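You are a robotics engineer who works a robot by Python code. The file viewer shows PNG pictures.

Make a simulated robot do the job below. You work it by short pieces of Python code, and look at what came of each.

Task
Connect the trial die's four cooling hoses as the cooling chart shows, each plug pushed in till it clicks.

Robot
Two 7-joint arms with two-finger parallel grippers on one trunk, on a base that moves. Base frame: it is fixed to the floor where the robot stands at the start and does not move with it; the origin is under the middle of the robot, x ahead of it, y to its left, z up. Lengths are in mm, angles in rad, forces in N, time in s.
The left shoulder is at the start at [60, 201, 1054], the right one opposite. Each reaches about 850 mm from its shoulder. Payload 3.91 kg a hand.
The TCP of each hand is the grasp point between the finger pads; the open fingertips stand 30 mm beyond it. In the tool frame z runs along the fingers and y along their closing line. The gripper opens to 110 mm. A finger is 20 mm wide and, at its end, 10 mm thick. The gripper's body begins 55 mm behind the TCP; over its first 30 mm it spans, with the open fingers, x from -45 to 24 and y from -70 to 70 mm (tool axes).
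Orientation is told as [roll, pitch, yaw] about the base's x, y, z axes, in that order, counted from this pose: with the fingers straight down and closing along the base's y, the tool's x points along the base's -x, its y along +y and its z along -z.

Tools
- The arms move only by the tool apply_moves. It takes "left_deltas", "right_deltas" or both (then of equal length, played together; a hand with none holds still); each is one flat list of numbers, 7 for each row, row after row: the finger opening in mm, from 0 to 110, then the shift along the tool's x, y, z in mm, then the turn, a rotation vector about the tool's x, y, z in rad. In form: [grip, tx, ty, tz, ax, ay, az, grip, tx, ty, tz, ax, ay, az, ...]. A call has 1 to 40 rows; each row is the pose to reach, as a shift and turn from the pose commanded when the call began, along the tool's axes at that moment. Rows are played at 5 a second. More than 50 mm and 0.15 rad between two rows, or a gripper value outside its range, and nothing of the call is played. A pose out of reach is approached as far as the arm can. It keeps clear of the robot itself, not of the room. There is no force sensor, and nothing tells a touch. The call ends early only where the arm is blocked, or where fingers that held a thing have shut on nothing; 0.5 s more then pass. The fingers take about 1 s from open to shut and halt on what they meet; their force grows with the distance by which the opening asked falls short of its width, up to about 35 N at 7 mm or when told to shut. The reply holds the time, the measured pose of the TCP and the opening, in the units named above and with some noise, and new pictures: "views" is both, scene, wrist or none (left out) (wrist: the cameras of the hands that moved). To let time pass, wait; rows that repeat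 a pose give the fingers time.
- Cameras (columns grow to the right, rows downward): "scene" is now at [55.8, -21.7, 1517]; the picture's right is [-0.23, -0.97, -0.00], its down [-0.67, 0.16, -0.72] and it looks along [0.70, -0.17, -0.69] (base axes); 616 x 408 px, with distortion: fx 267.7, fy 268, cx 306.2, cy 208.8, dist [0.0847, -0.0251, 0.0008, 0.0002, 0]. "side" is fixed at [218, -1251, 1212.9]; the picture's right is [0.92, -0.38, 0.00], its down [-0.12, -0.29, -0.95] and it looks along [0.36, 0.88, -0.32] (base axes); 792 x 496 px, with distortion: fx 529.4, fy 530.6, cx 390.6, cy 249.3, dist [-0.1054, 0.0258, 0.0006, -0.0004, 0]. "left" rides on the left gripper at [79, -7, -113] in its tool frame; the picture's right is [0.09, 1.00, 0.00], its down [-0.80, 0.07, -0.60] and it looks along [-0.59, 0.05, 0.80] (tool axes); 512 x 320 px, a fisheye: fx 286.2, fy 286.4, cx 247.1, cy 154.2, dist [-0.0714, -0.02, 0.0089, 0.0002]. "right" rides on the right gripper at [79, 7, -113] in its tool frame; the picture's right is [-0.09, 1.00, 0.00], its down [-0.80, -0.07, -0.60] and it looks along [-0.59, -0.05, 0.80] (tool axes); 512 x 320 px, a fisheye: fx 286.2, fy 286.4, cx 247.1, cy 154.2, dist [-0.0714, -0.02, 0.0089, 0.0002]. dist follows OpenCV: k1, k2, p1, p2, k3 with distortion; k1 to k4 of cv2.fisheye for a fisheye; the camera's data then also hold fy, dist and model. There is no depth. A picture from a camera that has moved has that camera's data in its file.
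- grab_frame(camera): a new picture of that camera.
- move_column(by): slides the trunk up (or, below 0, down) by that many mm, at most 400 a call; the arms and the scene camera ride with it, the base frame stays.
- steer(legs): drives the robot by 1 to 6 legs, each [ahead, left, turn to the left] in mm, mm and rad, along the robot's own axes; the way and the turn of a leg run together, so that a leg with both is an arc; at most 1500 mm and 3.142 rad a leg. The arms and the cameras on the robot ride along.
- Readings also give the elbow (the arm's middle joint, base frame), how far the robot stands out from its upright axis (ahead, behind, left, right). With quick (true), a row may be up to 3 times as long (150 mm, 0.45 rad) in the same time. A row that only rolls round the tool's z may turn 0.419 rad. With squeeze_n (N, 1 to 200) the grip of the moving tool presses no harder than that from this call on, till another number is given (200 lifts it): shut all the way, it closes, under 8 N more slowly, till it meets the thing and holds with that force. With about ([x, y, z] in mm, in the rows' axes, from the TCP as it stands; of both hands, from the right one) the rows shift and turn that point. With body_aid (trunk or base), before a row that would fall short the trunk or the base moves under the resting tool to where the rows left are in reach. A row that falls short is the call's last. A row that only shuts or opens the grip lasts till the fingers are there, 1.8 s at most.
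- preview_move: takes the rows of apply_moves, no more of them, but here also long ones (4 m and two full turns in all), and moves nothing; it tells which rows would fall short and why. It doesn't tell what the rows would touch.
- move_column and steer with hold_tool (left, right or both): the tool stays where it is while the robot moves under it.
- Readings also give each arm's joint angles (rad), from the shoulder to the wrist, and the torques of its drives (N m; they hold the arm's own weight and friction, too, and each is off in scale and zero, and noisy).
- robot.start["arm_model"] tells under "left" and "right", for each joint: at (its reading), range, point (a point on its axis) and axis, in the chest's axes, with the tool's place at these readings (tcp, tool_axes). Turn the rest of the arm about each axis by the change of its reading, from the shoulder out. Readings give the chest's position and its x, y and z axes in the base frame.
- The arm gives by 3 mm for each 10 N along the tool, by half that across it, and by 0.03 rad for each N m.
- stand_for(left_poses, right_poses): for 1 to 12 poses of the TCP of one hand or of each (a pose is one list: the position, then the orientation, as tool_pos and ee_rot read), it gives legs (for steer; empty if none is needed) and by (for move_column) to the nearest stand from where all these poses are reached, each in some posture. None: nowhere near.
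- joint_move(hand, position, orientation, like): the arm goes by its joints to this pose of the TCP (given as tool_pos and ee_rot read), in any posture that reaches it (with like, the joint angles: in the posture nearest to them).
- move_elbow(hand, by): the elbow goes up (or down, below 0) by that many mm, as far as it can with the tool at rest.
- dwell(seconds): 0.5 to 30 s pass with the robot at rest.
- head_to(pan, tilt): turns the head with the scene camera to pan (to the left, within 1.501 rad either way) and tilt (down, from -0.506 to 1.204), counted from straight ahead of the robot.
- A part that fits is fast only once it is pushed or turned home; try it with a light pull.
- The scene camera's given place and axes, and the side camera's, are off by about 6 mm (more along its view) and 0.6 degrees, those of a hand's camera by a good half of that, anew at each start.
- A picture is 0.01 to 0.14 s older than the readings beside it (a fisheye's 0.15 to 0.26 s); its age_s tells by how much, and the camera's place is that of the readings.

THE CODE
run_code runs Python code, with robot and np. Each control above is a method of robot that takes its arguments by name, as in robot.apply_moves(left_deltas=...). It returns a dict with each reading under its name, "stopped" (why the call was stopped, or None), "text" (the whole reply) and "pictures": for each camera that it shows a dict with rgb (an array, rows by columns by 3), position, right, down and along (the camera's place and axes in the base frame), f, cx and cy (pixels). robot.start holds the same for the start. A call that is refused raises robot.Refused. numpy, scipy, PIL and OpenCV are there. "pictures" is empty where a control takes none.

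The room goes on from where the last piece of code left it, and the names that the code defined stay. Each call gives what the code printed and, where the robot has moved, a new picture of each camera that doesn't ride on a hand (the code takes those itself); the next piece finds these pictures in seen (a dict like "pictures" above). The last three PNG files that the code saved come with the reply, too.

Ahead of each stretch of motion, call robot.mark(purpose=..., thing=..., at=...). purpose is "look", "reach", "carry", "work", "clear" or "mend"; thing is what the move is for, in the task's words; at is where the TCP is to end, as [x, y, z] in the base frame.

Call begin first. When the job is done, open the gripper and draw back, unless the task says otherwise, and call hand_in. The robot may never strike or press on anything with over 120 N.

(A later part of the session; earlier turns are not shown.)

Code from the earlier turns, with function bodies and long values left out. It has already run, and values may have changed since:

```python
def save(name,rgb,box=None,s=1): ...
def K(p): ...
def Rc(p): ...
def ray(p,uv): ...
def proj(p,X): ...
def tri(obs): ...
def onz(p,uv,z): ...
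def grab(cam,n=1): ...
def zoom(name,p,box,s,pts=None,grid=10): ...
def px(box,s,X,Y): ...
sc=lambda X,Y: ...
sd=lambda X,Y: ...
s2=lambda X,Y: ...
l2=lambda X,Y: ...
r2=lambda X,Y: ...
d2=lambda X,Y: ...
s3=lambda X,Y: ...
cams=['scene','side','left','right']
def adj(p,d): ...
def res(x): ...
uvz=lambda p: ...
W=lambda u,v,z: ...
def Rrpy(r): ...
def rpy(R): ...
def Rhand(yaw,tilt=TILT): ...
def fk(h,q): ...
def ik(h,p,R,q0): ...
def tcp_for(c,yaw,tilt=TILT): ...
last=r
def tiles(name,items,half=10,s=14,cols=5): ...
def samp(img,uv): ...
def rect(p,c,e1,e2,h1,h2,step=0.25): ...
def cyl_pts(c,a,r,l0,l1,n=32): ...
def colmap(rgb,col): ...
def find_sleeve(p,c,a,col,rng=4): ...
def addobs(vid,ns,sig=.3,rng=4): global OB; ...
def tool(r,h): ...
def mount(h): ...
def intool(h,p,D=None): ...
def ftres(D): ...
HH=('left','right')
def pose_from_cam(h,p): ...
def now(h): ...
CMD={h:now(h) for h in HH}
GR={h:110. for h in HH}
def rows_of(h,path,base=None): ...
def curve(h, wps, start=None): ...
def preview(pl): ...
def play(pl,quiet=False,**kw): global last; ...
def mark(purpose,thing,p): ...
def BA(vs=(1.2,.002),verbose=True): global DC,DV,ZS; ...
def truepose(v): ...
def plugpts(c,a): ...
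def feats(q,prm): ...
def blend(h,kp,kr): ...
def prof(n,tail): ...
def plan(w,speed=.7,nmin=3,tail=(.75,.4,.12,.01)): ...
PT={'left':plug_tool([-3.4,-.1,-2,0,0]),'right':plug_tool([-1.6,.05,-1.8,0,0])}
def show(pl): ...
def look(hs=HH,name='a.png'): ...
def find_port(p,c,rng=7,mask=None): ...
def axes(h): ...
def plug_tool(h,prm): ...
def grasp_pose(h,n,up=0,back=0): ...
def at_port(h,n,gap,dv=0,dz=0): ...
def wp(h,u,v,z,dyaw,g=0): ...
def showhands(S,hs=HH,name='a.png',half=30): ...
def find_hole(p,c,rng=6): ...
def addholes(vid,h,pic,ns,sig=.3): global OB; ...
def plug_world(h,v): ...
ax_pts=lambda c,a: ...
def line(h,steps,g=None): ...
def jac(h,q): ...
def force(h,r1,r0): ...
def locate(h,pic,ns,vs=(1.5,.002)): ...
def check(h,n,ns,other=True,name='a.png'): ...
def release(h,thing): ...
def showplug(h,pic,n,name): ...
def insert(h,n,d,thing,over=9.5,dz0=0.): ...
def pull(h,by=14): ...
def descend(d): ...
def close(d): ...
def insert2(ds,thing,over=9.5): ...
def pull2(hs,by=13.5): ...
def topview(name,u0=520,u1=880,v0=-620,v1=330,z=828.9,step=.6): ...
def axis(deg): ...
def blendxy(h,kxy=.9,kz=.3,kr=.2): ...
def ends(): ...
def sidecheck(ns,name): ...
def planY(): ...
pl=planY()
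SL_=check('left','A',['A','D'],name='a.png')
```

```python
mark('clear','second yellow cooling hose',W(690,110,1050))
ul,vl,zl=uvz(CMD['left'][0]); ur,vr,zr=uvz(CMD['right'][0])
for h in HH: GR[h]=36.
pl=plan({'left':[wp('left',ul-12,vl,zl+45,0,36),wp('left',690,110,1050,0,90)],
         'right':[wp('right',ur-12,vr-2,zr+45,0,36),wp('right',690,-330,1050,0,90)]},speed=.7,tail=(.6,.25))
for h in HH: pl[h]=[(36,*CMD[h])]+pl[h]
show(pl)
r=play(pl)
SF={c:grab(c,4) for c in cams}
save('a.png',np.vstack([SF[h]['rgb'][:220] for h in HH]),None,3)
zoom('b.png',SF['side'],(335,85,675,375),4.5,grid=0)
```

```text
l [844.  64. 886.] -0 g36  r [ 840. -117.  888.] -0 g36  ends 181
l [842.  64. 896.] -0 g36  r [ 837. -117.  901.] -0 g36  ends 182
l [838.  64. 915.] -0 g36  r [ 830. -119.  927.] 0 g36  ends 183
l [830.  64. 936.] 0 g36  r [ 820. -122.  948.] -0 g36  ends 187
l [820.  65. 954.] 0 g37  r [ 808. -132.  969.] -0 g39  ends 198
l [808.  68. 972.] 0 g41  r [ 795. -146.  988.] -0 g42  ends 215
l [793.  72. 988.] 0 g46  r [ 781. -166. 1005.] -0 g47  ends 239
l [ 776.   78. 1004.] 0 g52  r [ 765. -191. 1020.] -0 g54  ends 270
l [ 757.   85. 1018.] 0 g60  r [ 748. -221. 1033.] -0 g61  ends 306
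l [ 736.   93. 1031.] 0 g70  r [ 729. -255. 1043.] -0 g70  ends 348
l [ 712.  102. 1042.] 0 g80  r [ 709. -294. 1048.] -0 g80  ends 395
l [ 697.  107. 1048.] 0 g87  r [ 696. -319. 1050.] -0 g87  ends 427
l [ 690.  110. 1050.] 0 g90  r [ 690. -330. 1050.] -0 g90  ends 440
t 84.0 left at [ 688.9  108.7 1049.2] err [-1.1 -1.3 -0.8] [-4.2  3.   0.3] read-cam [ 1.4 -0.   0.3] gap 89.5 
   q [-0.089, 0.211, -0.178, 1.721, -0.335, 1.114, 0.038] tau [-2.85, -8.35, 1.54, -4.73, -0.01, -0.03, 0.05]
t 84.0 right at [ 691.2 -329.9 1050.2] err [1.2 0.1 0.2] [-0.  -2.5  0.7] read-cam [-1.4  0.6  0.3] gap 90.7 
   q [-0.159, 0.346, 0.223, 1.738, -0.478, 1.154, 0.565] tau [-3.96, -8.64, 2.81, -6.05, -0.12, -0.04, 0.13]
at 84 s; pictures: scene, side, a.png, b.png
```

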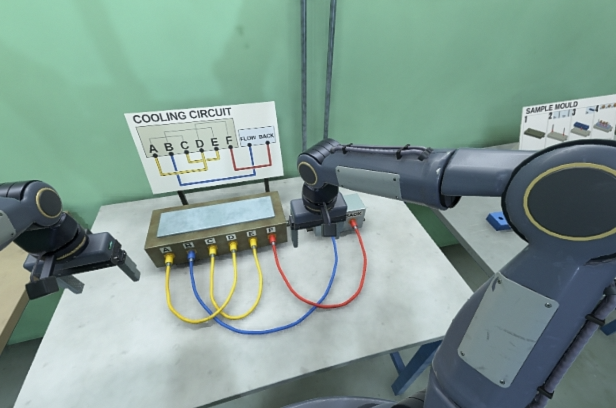

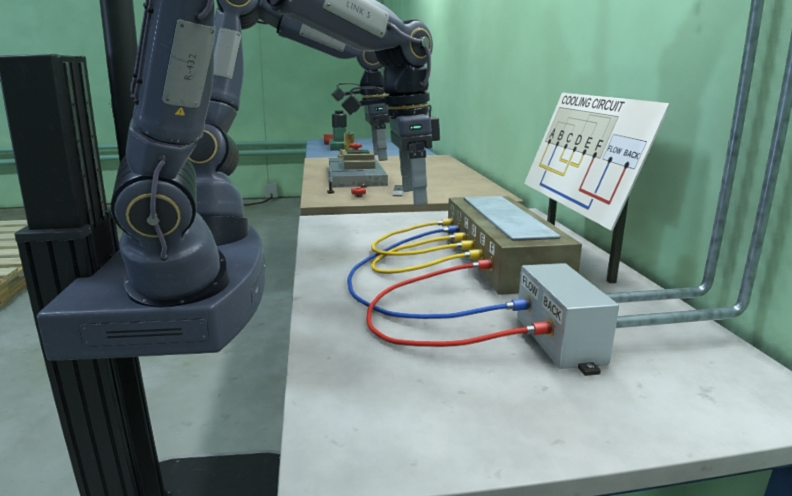

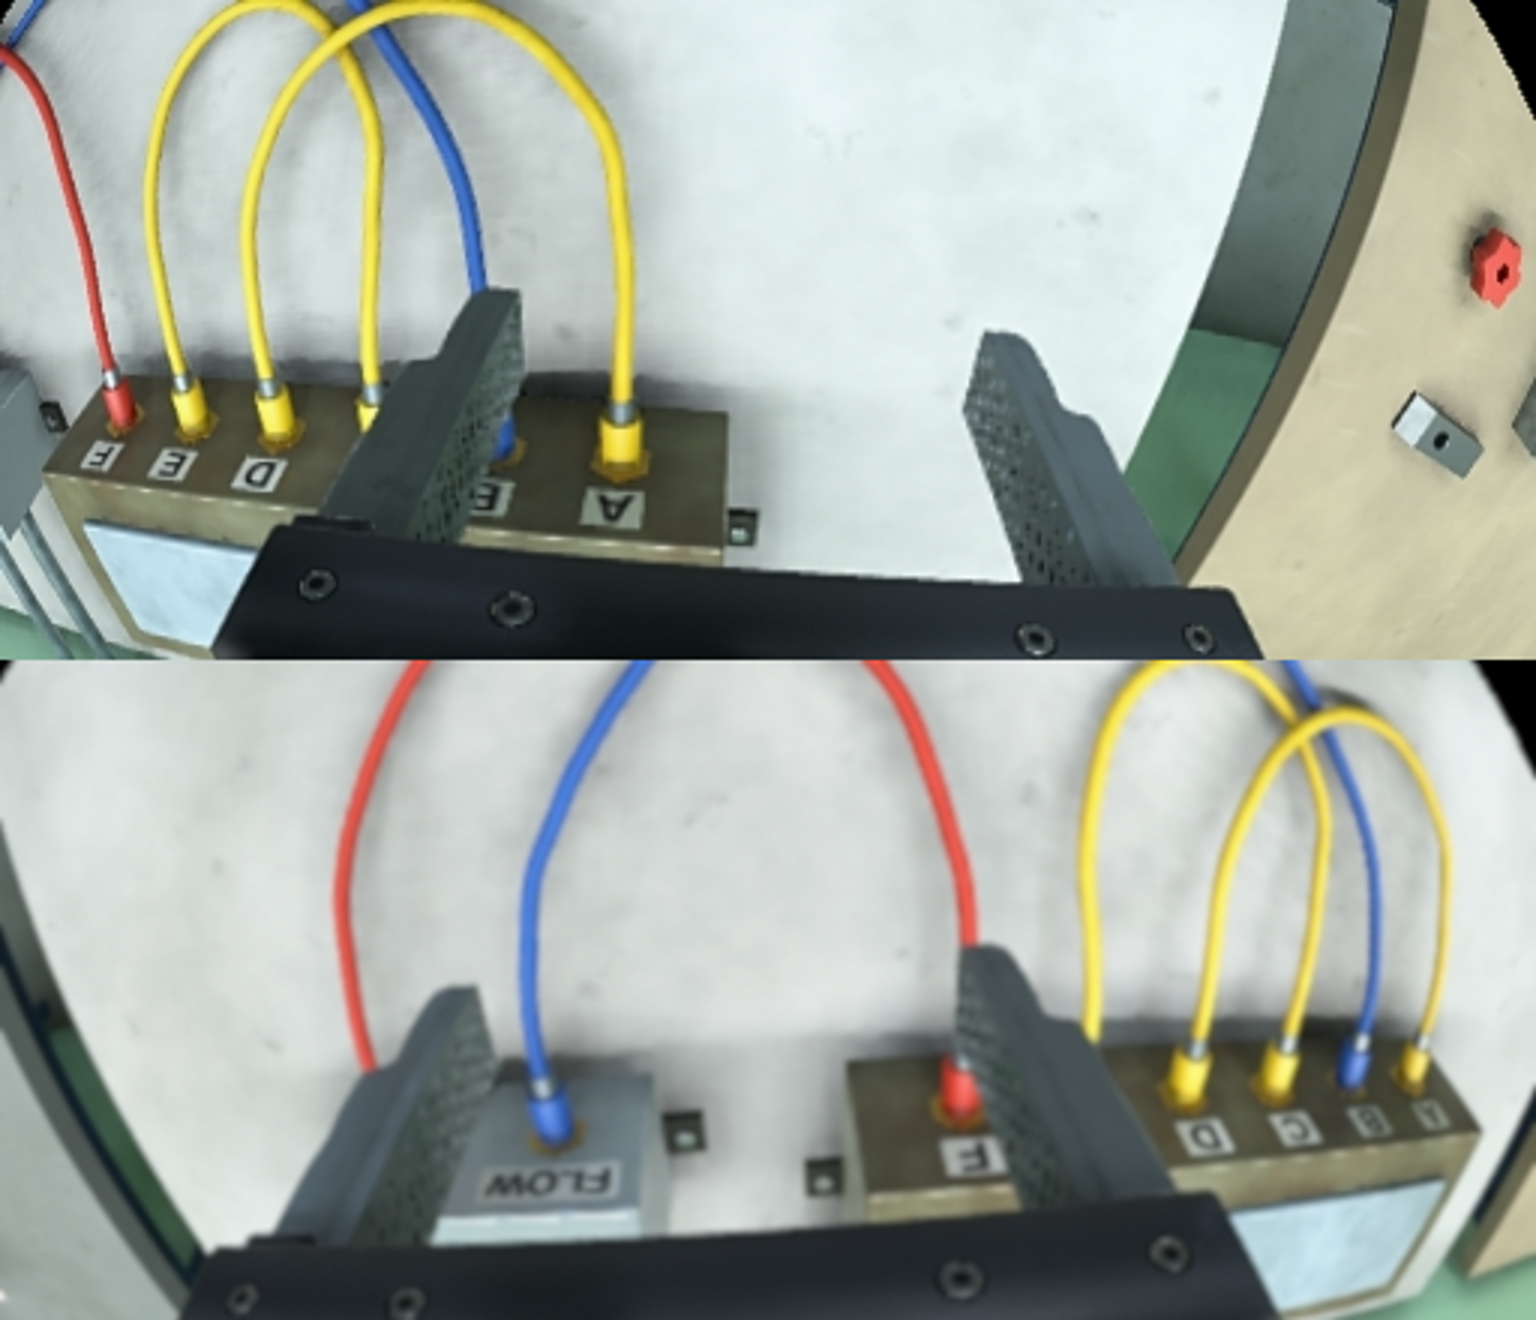

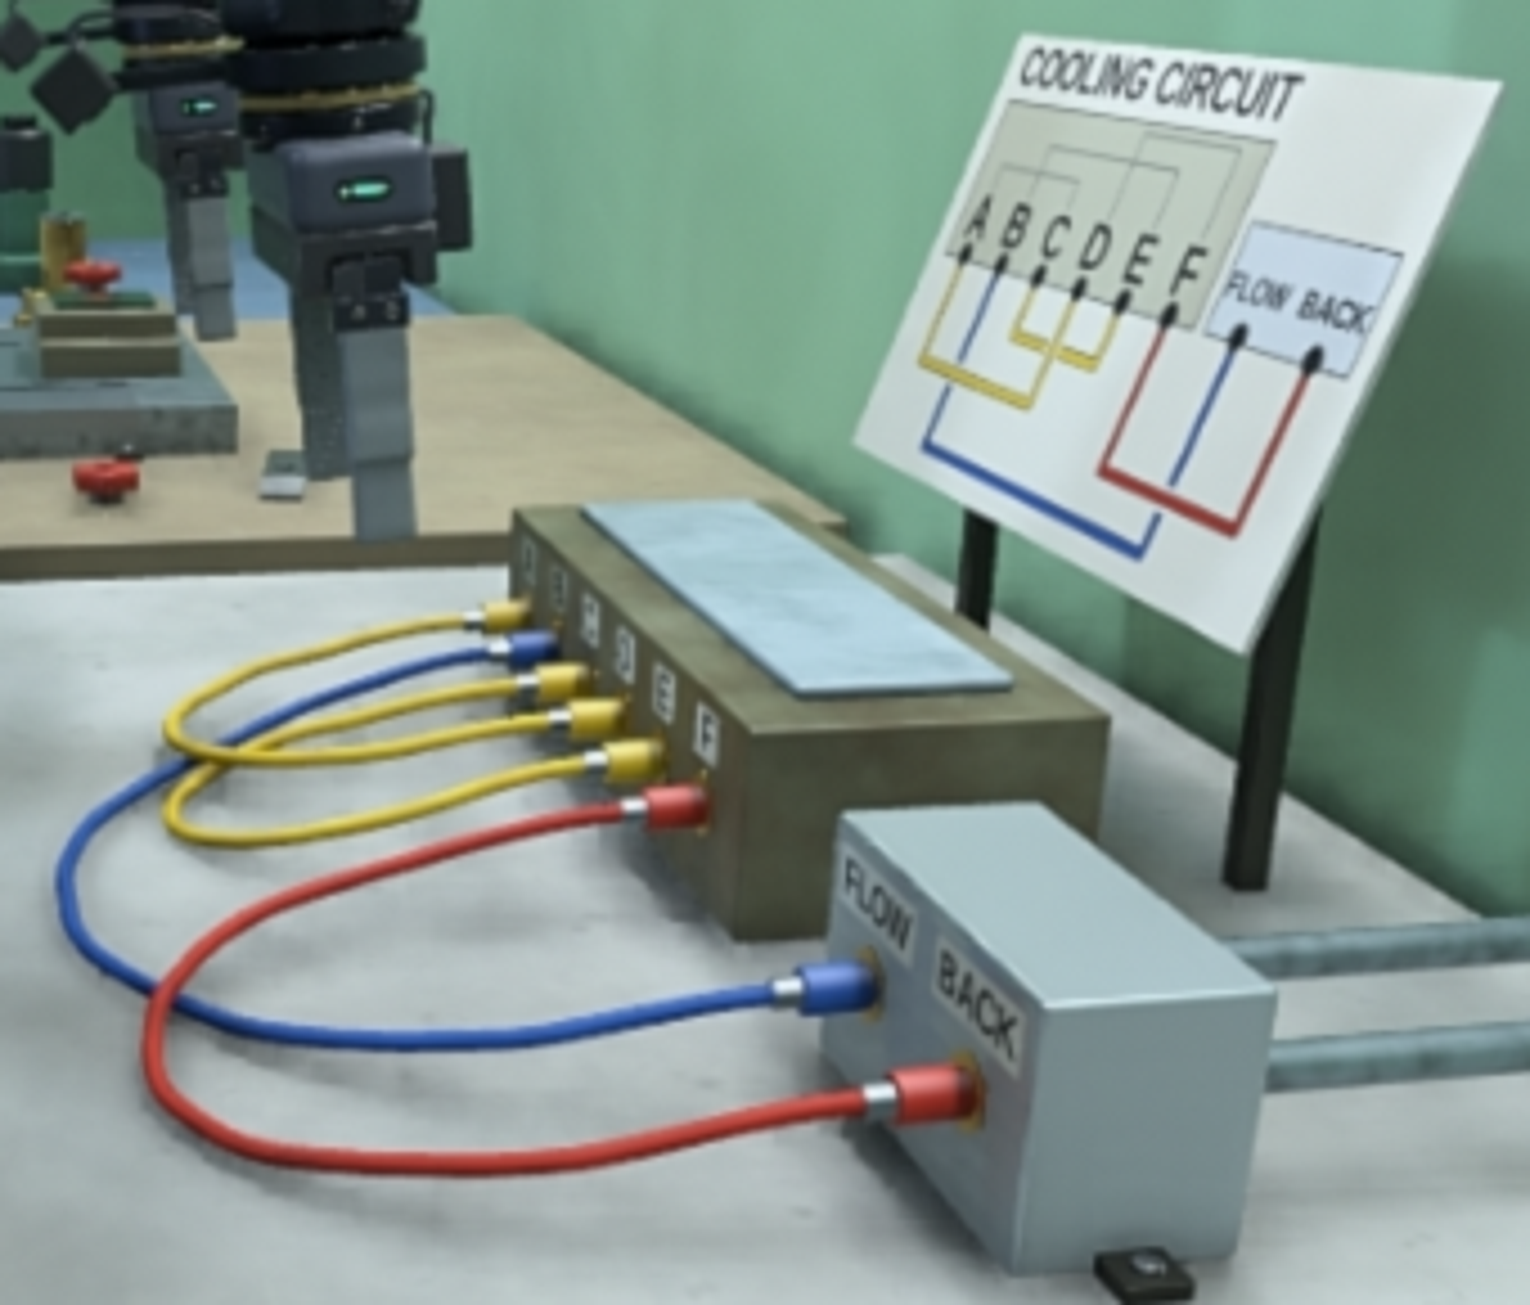

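Request:
hand_in()

```text
Handed in.
```

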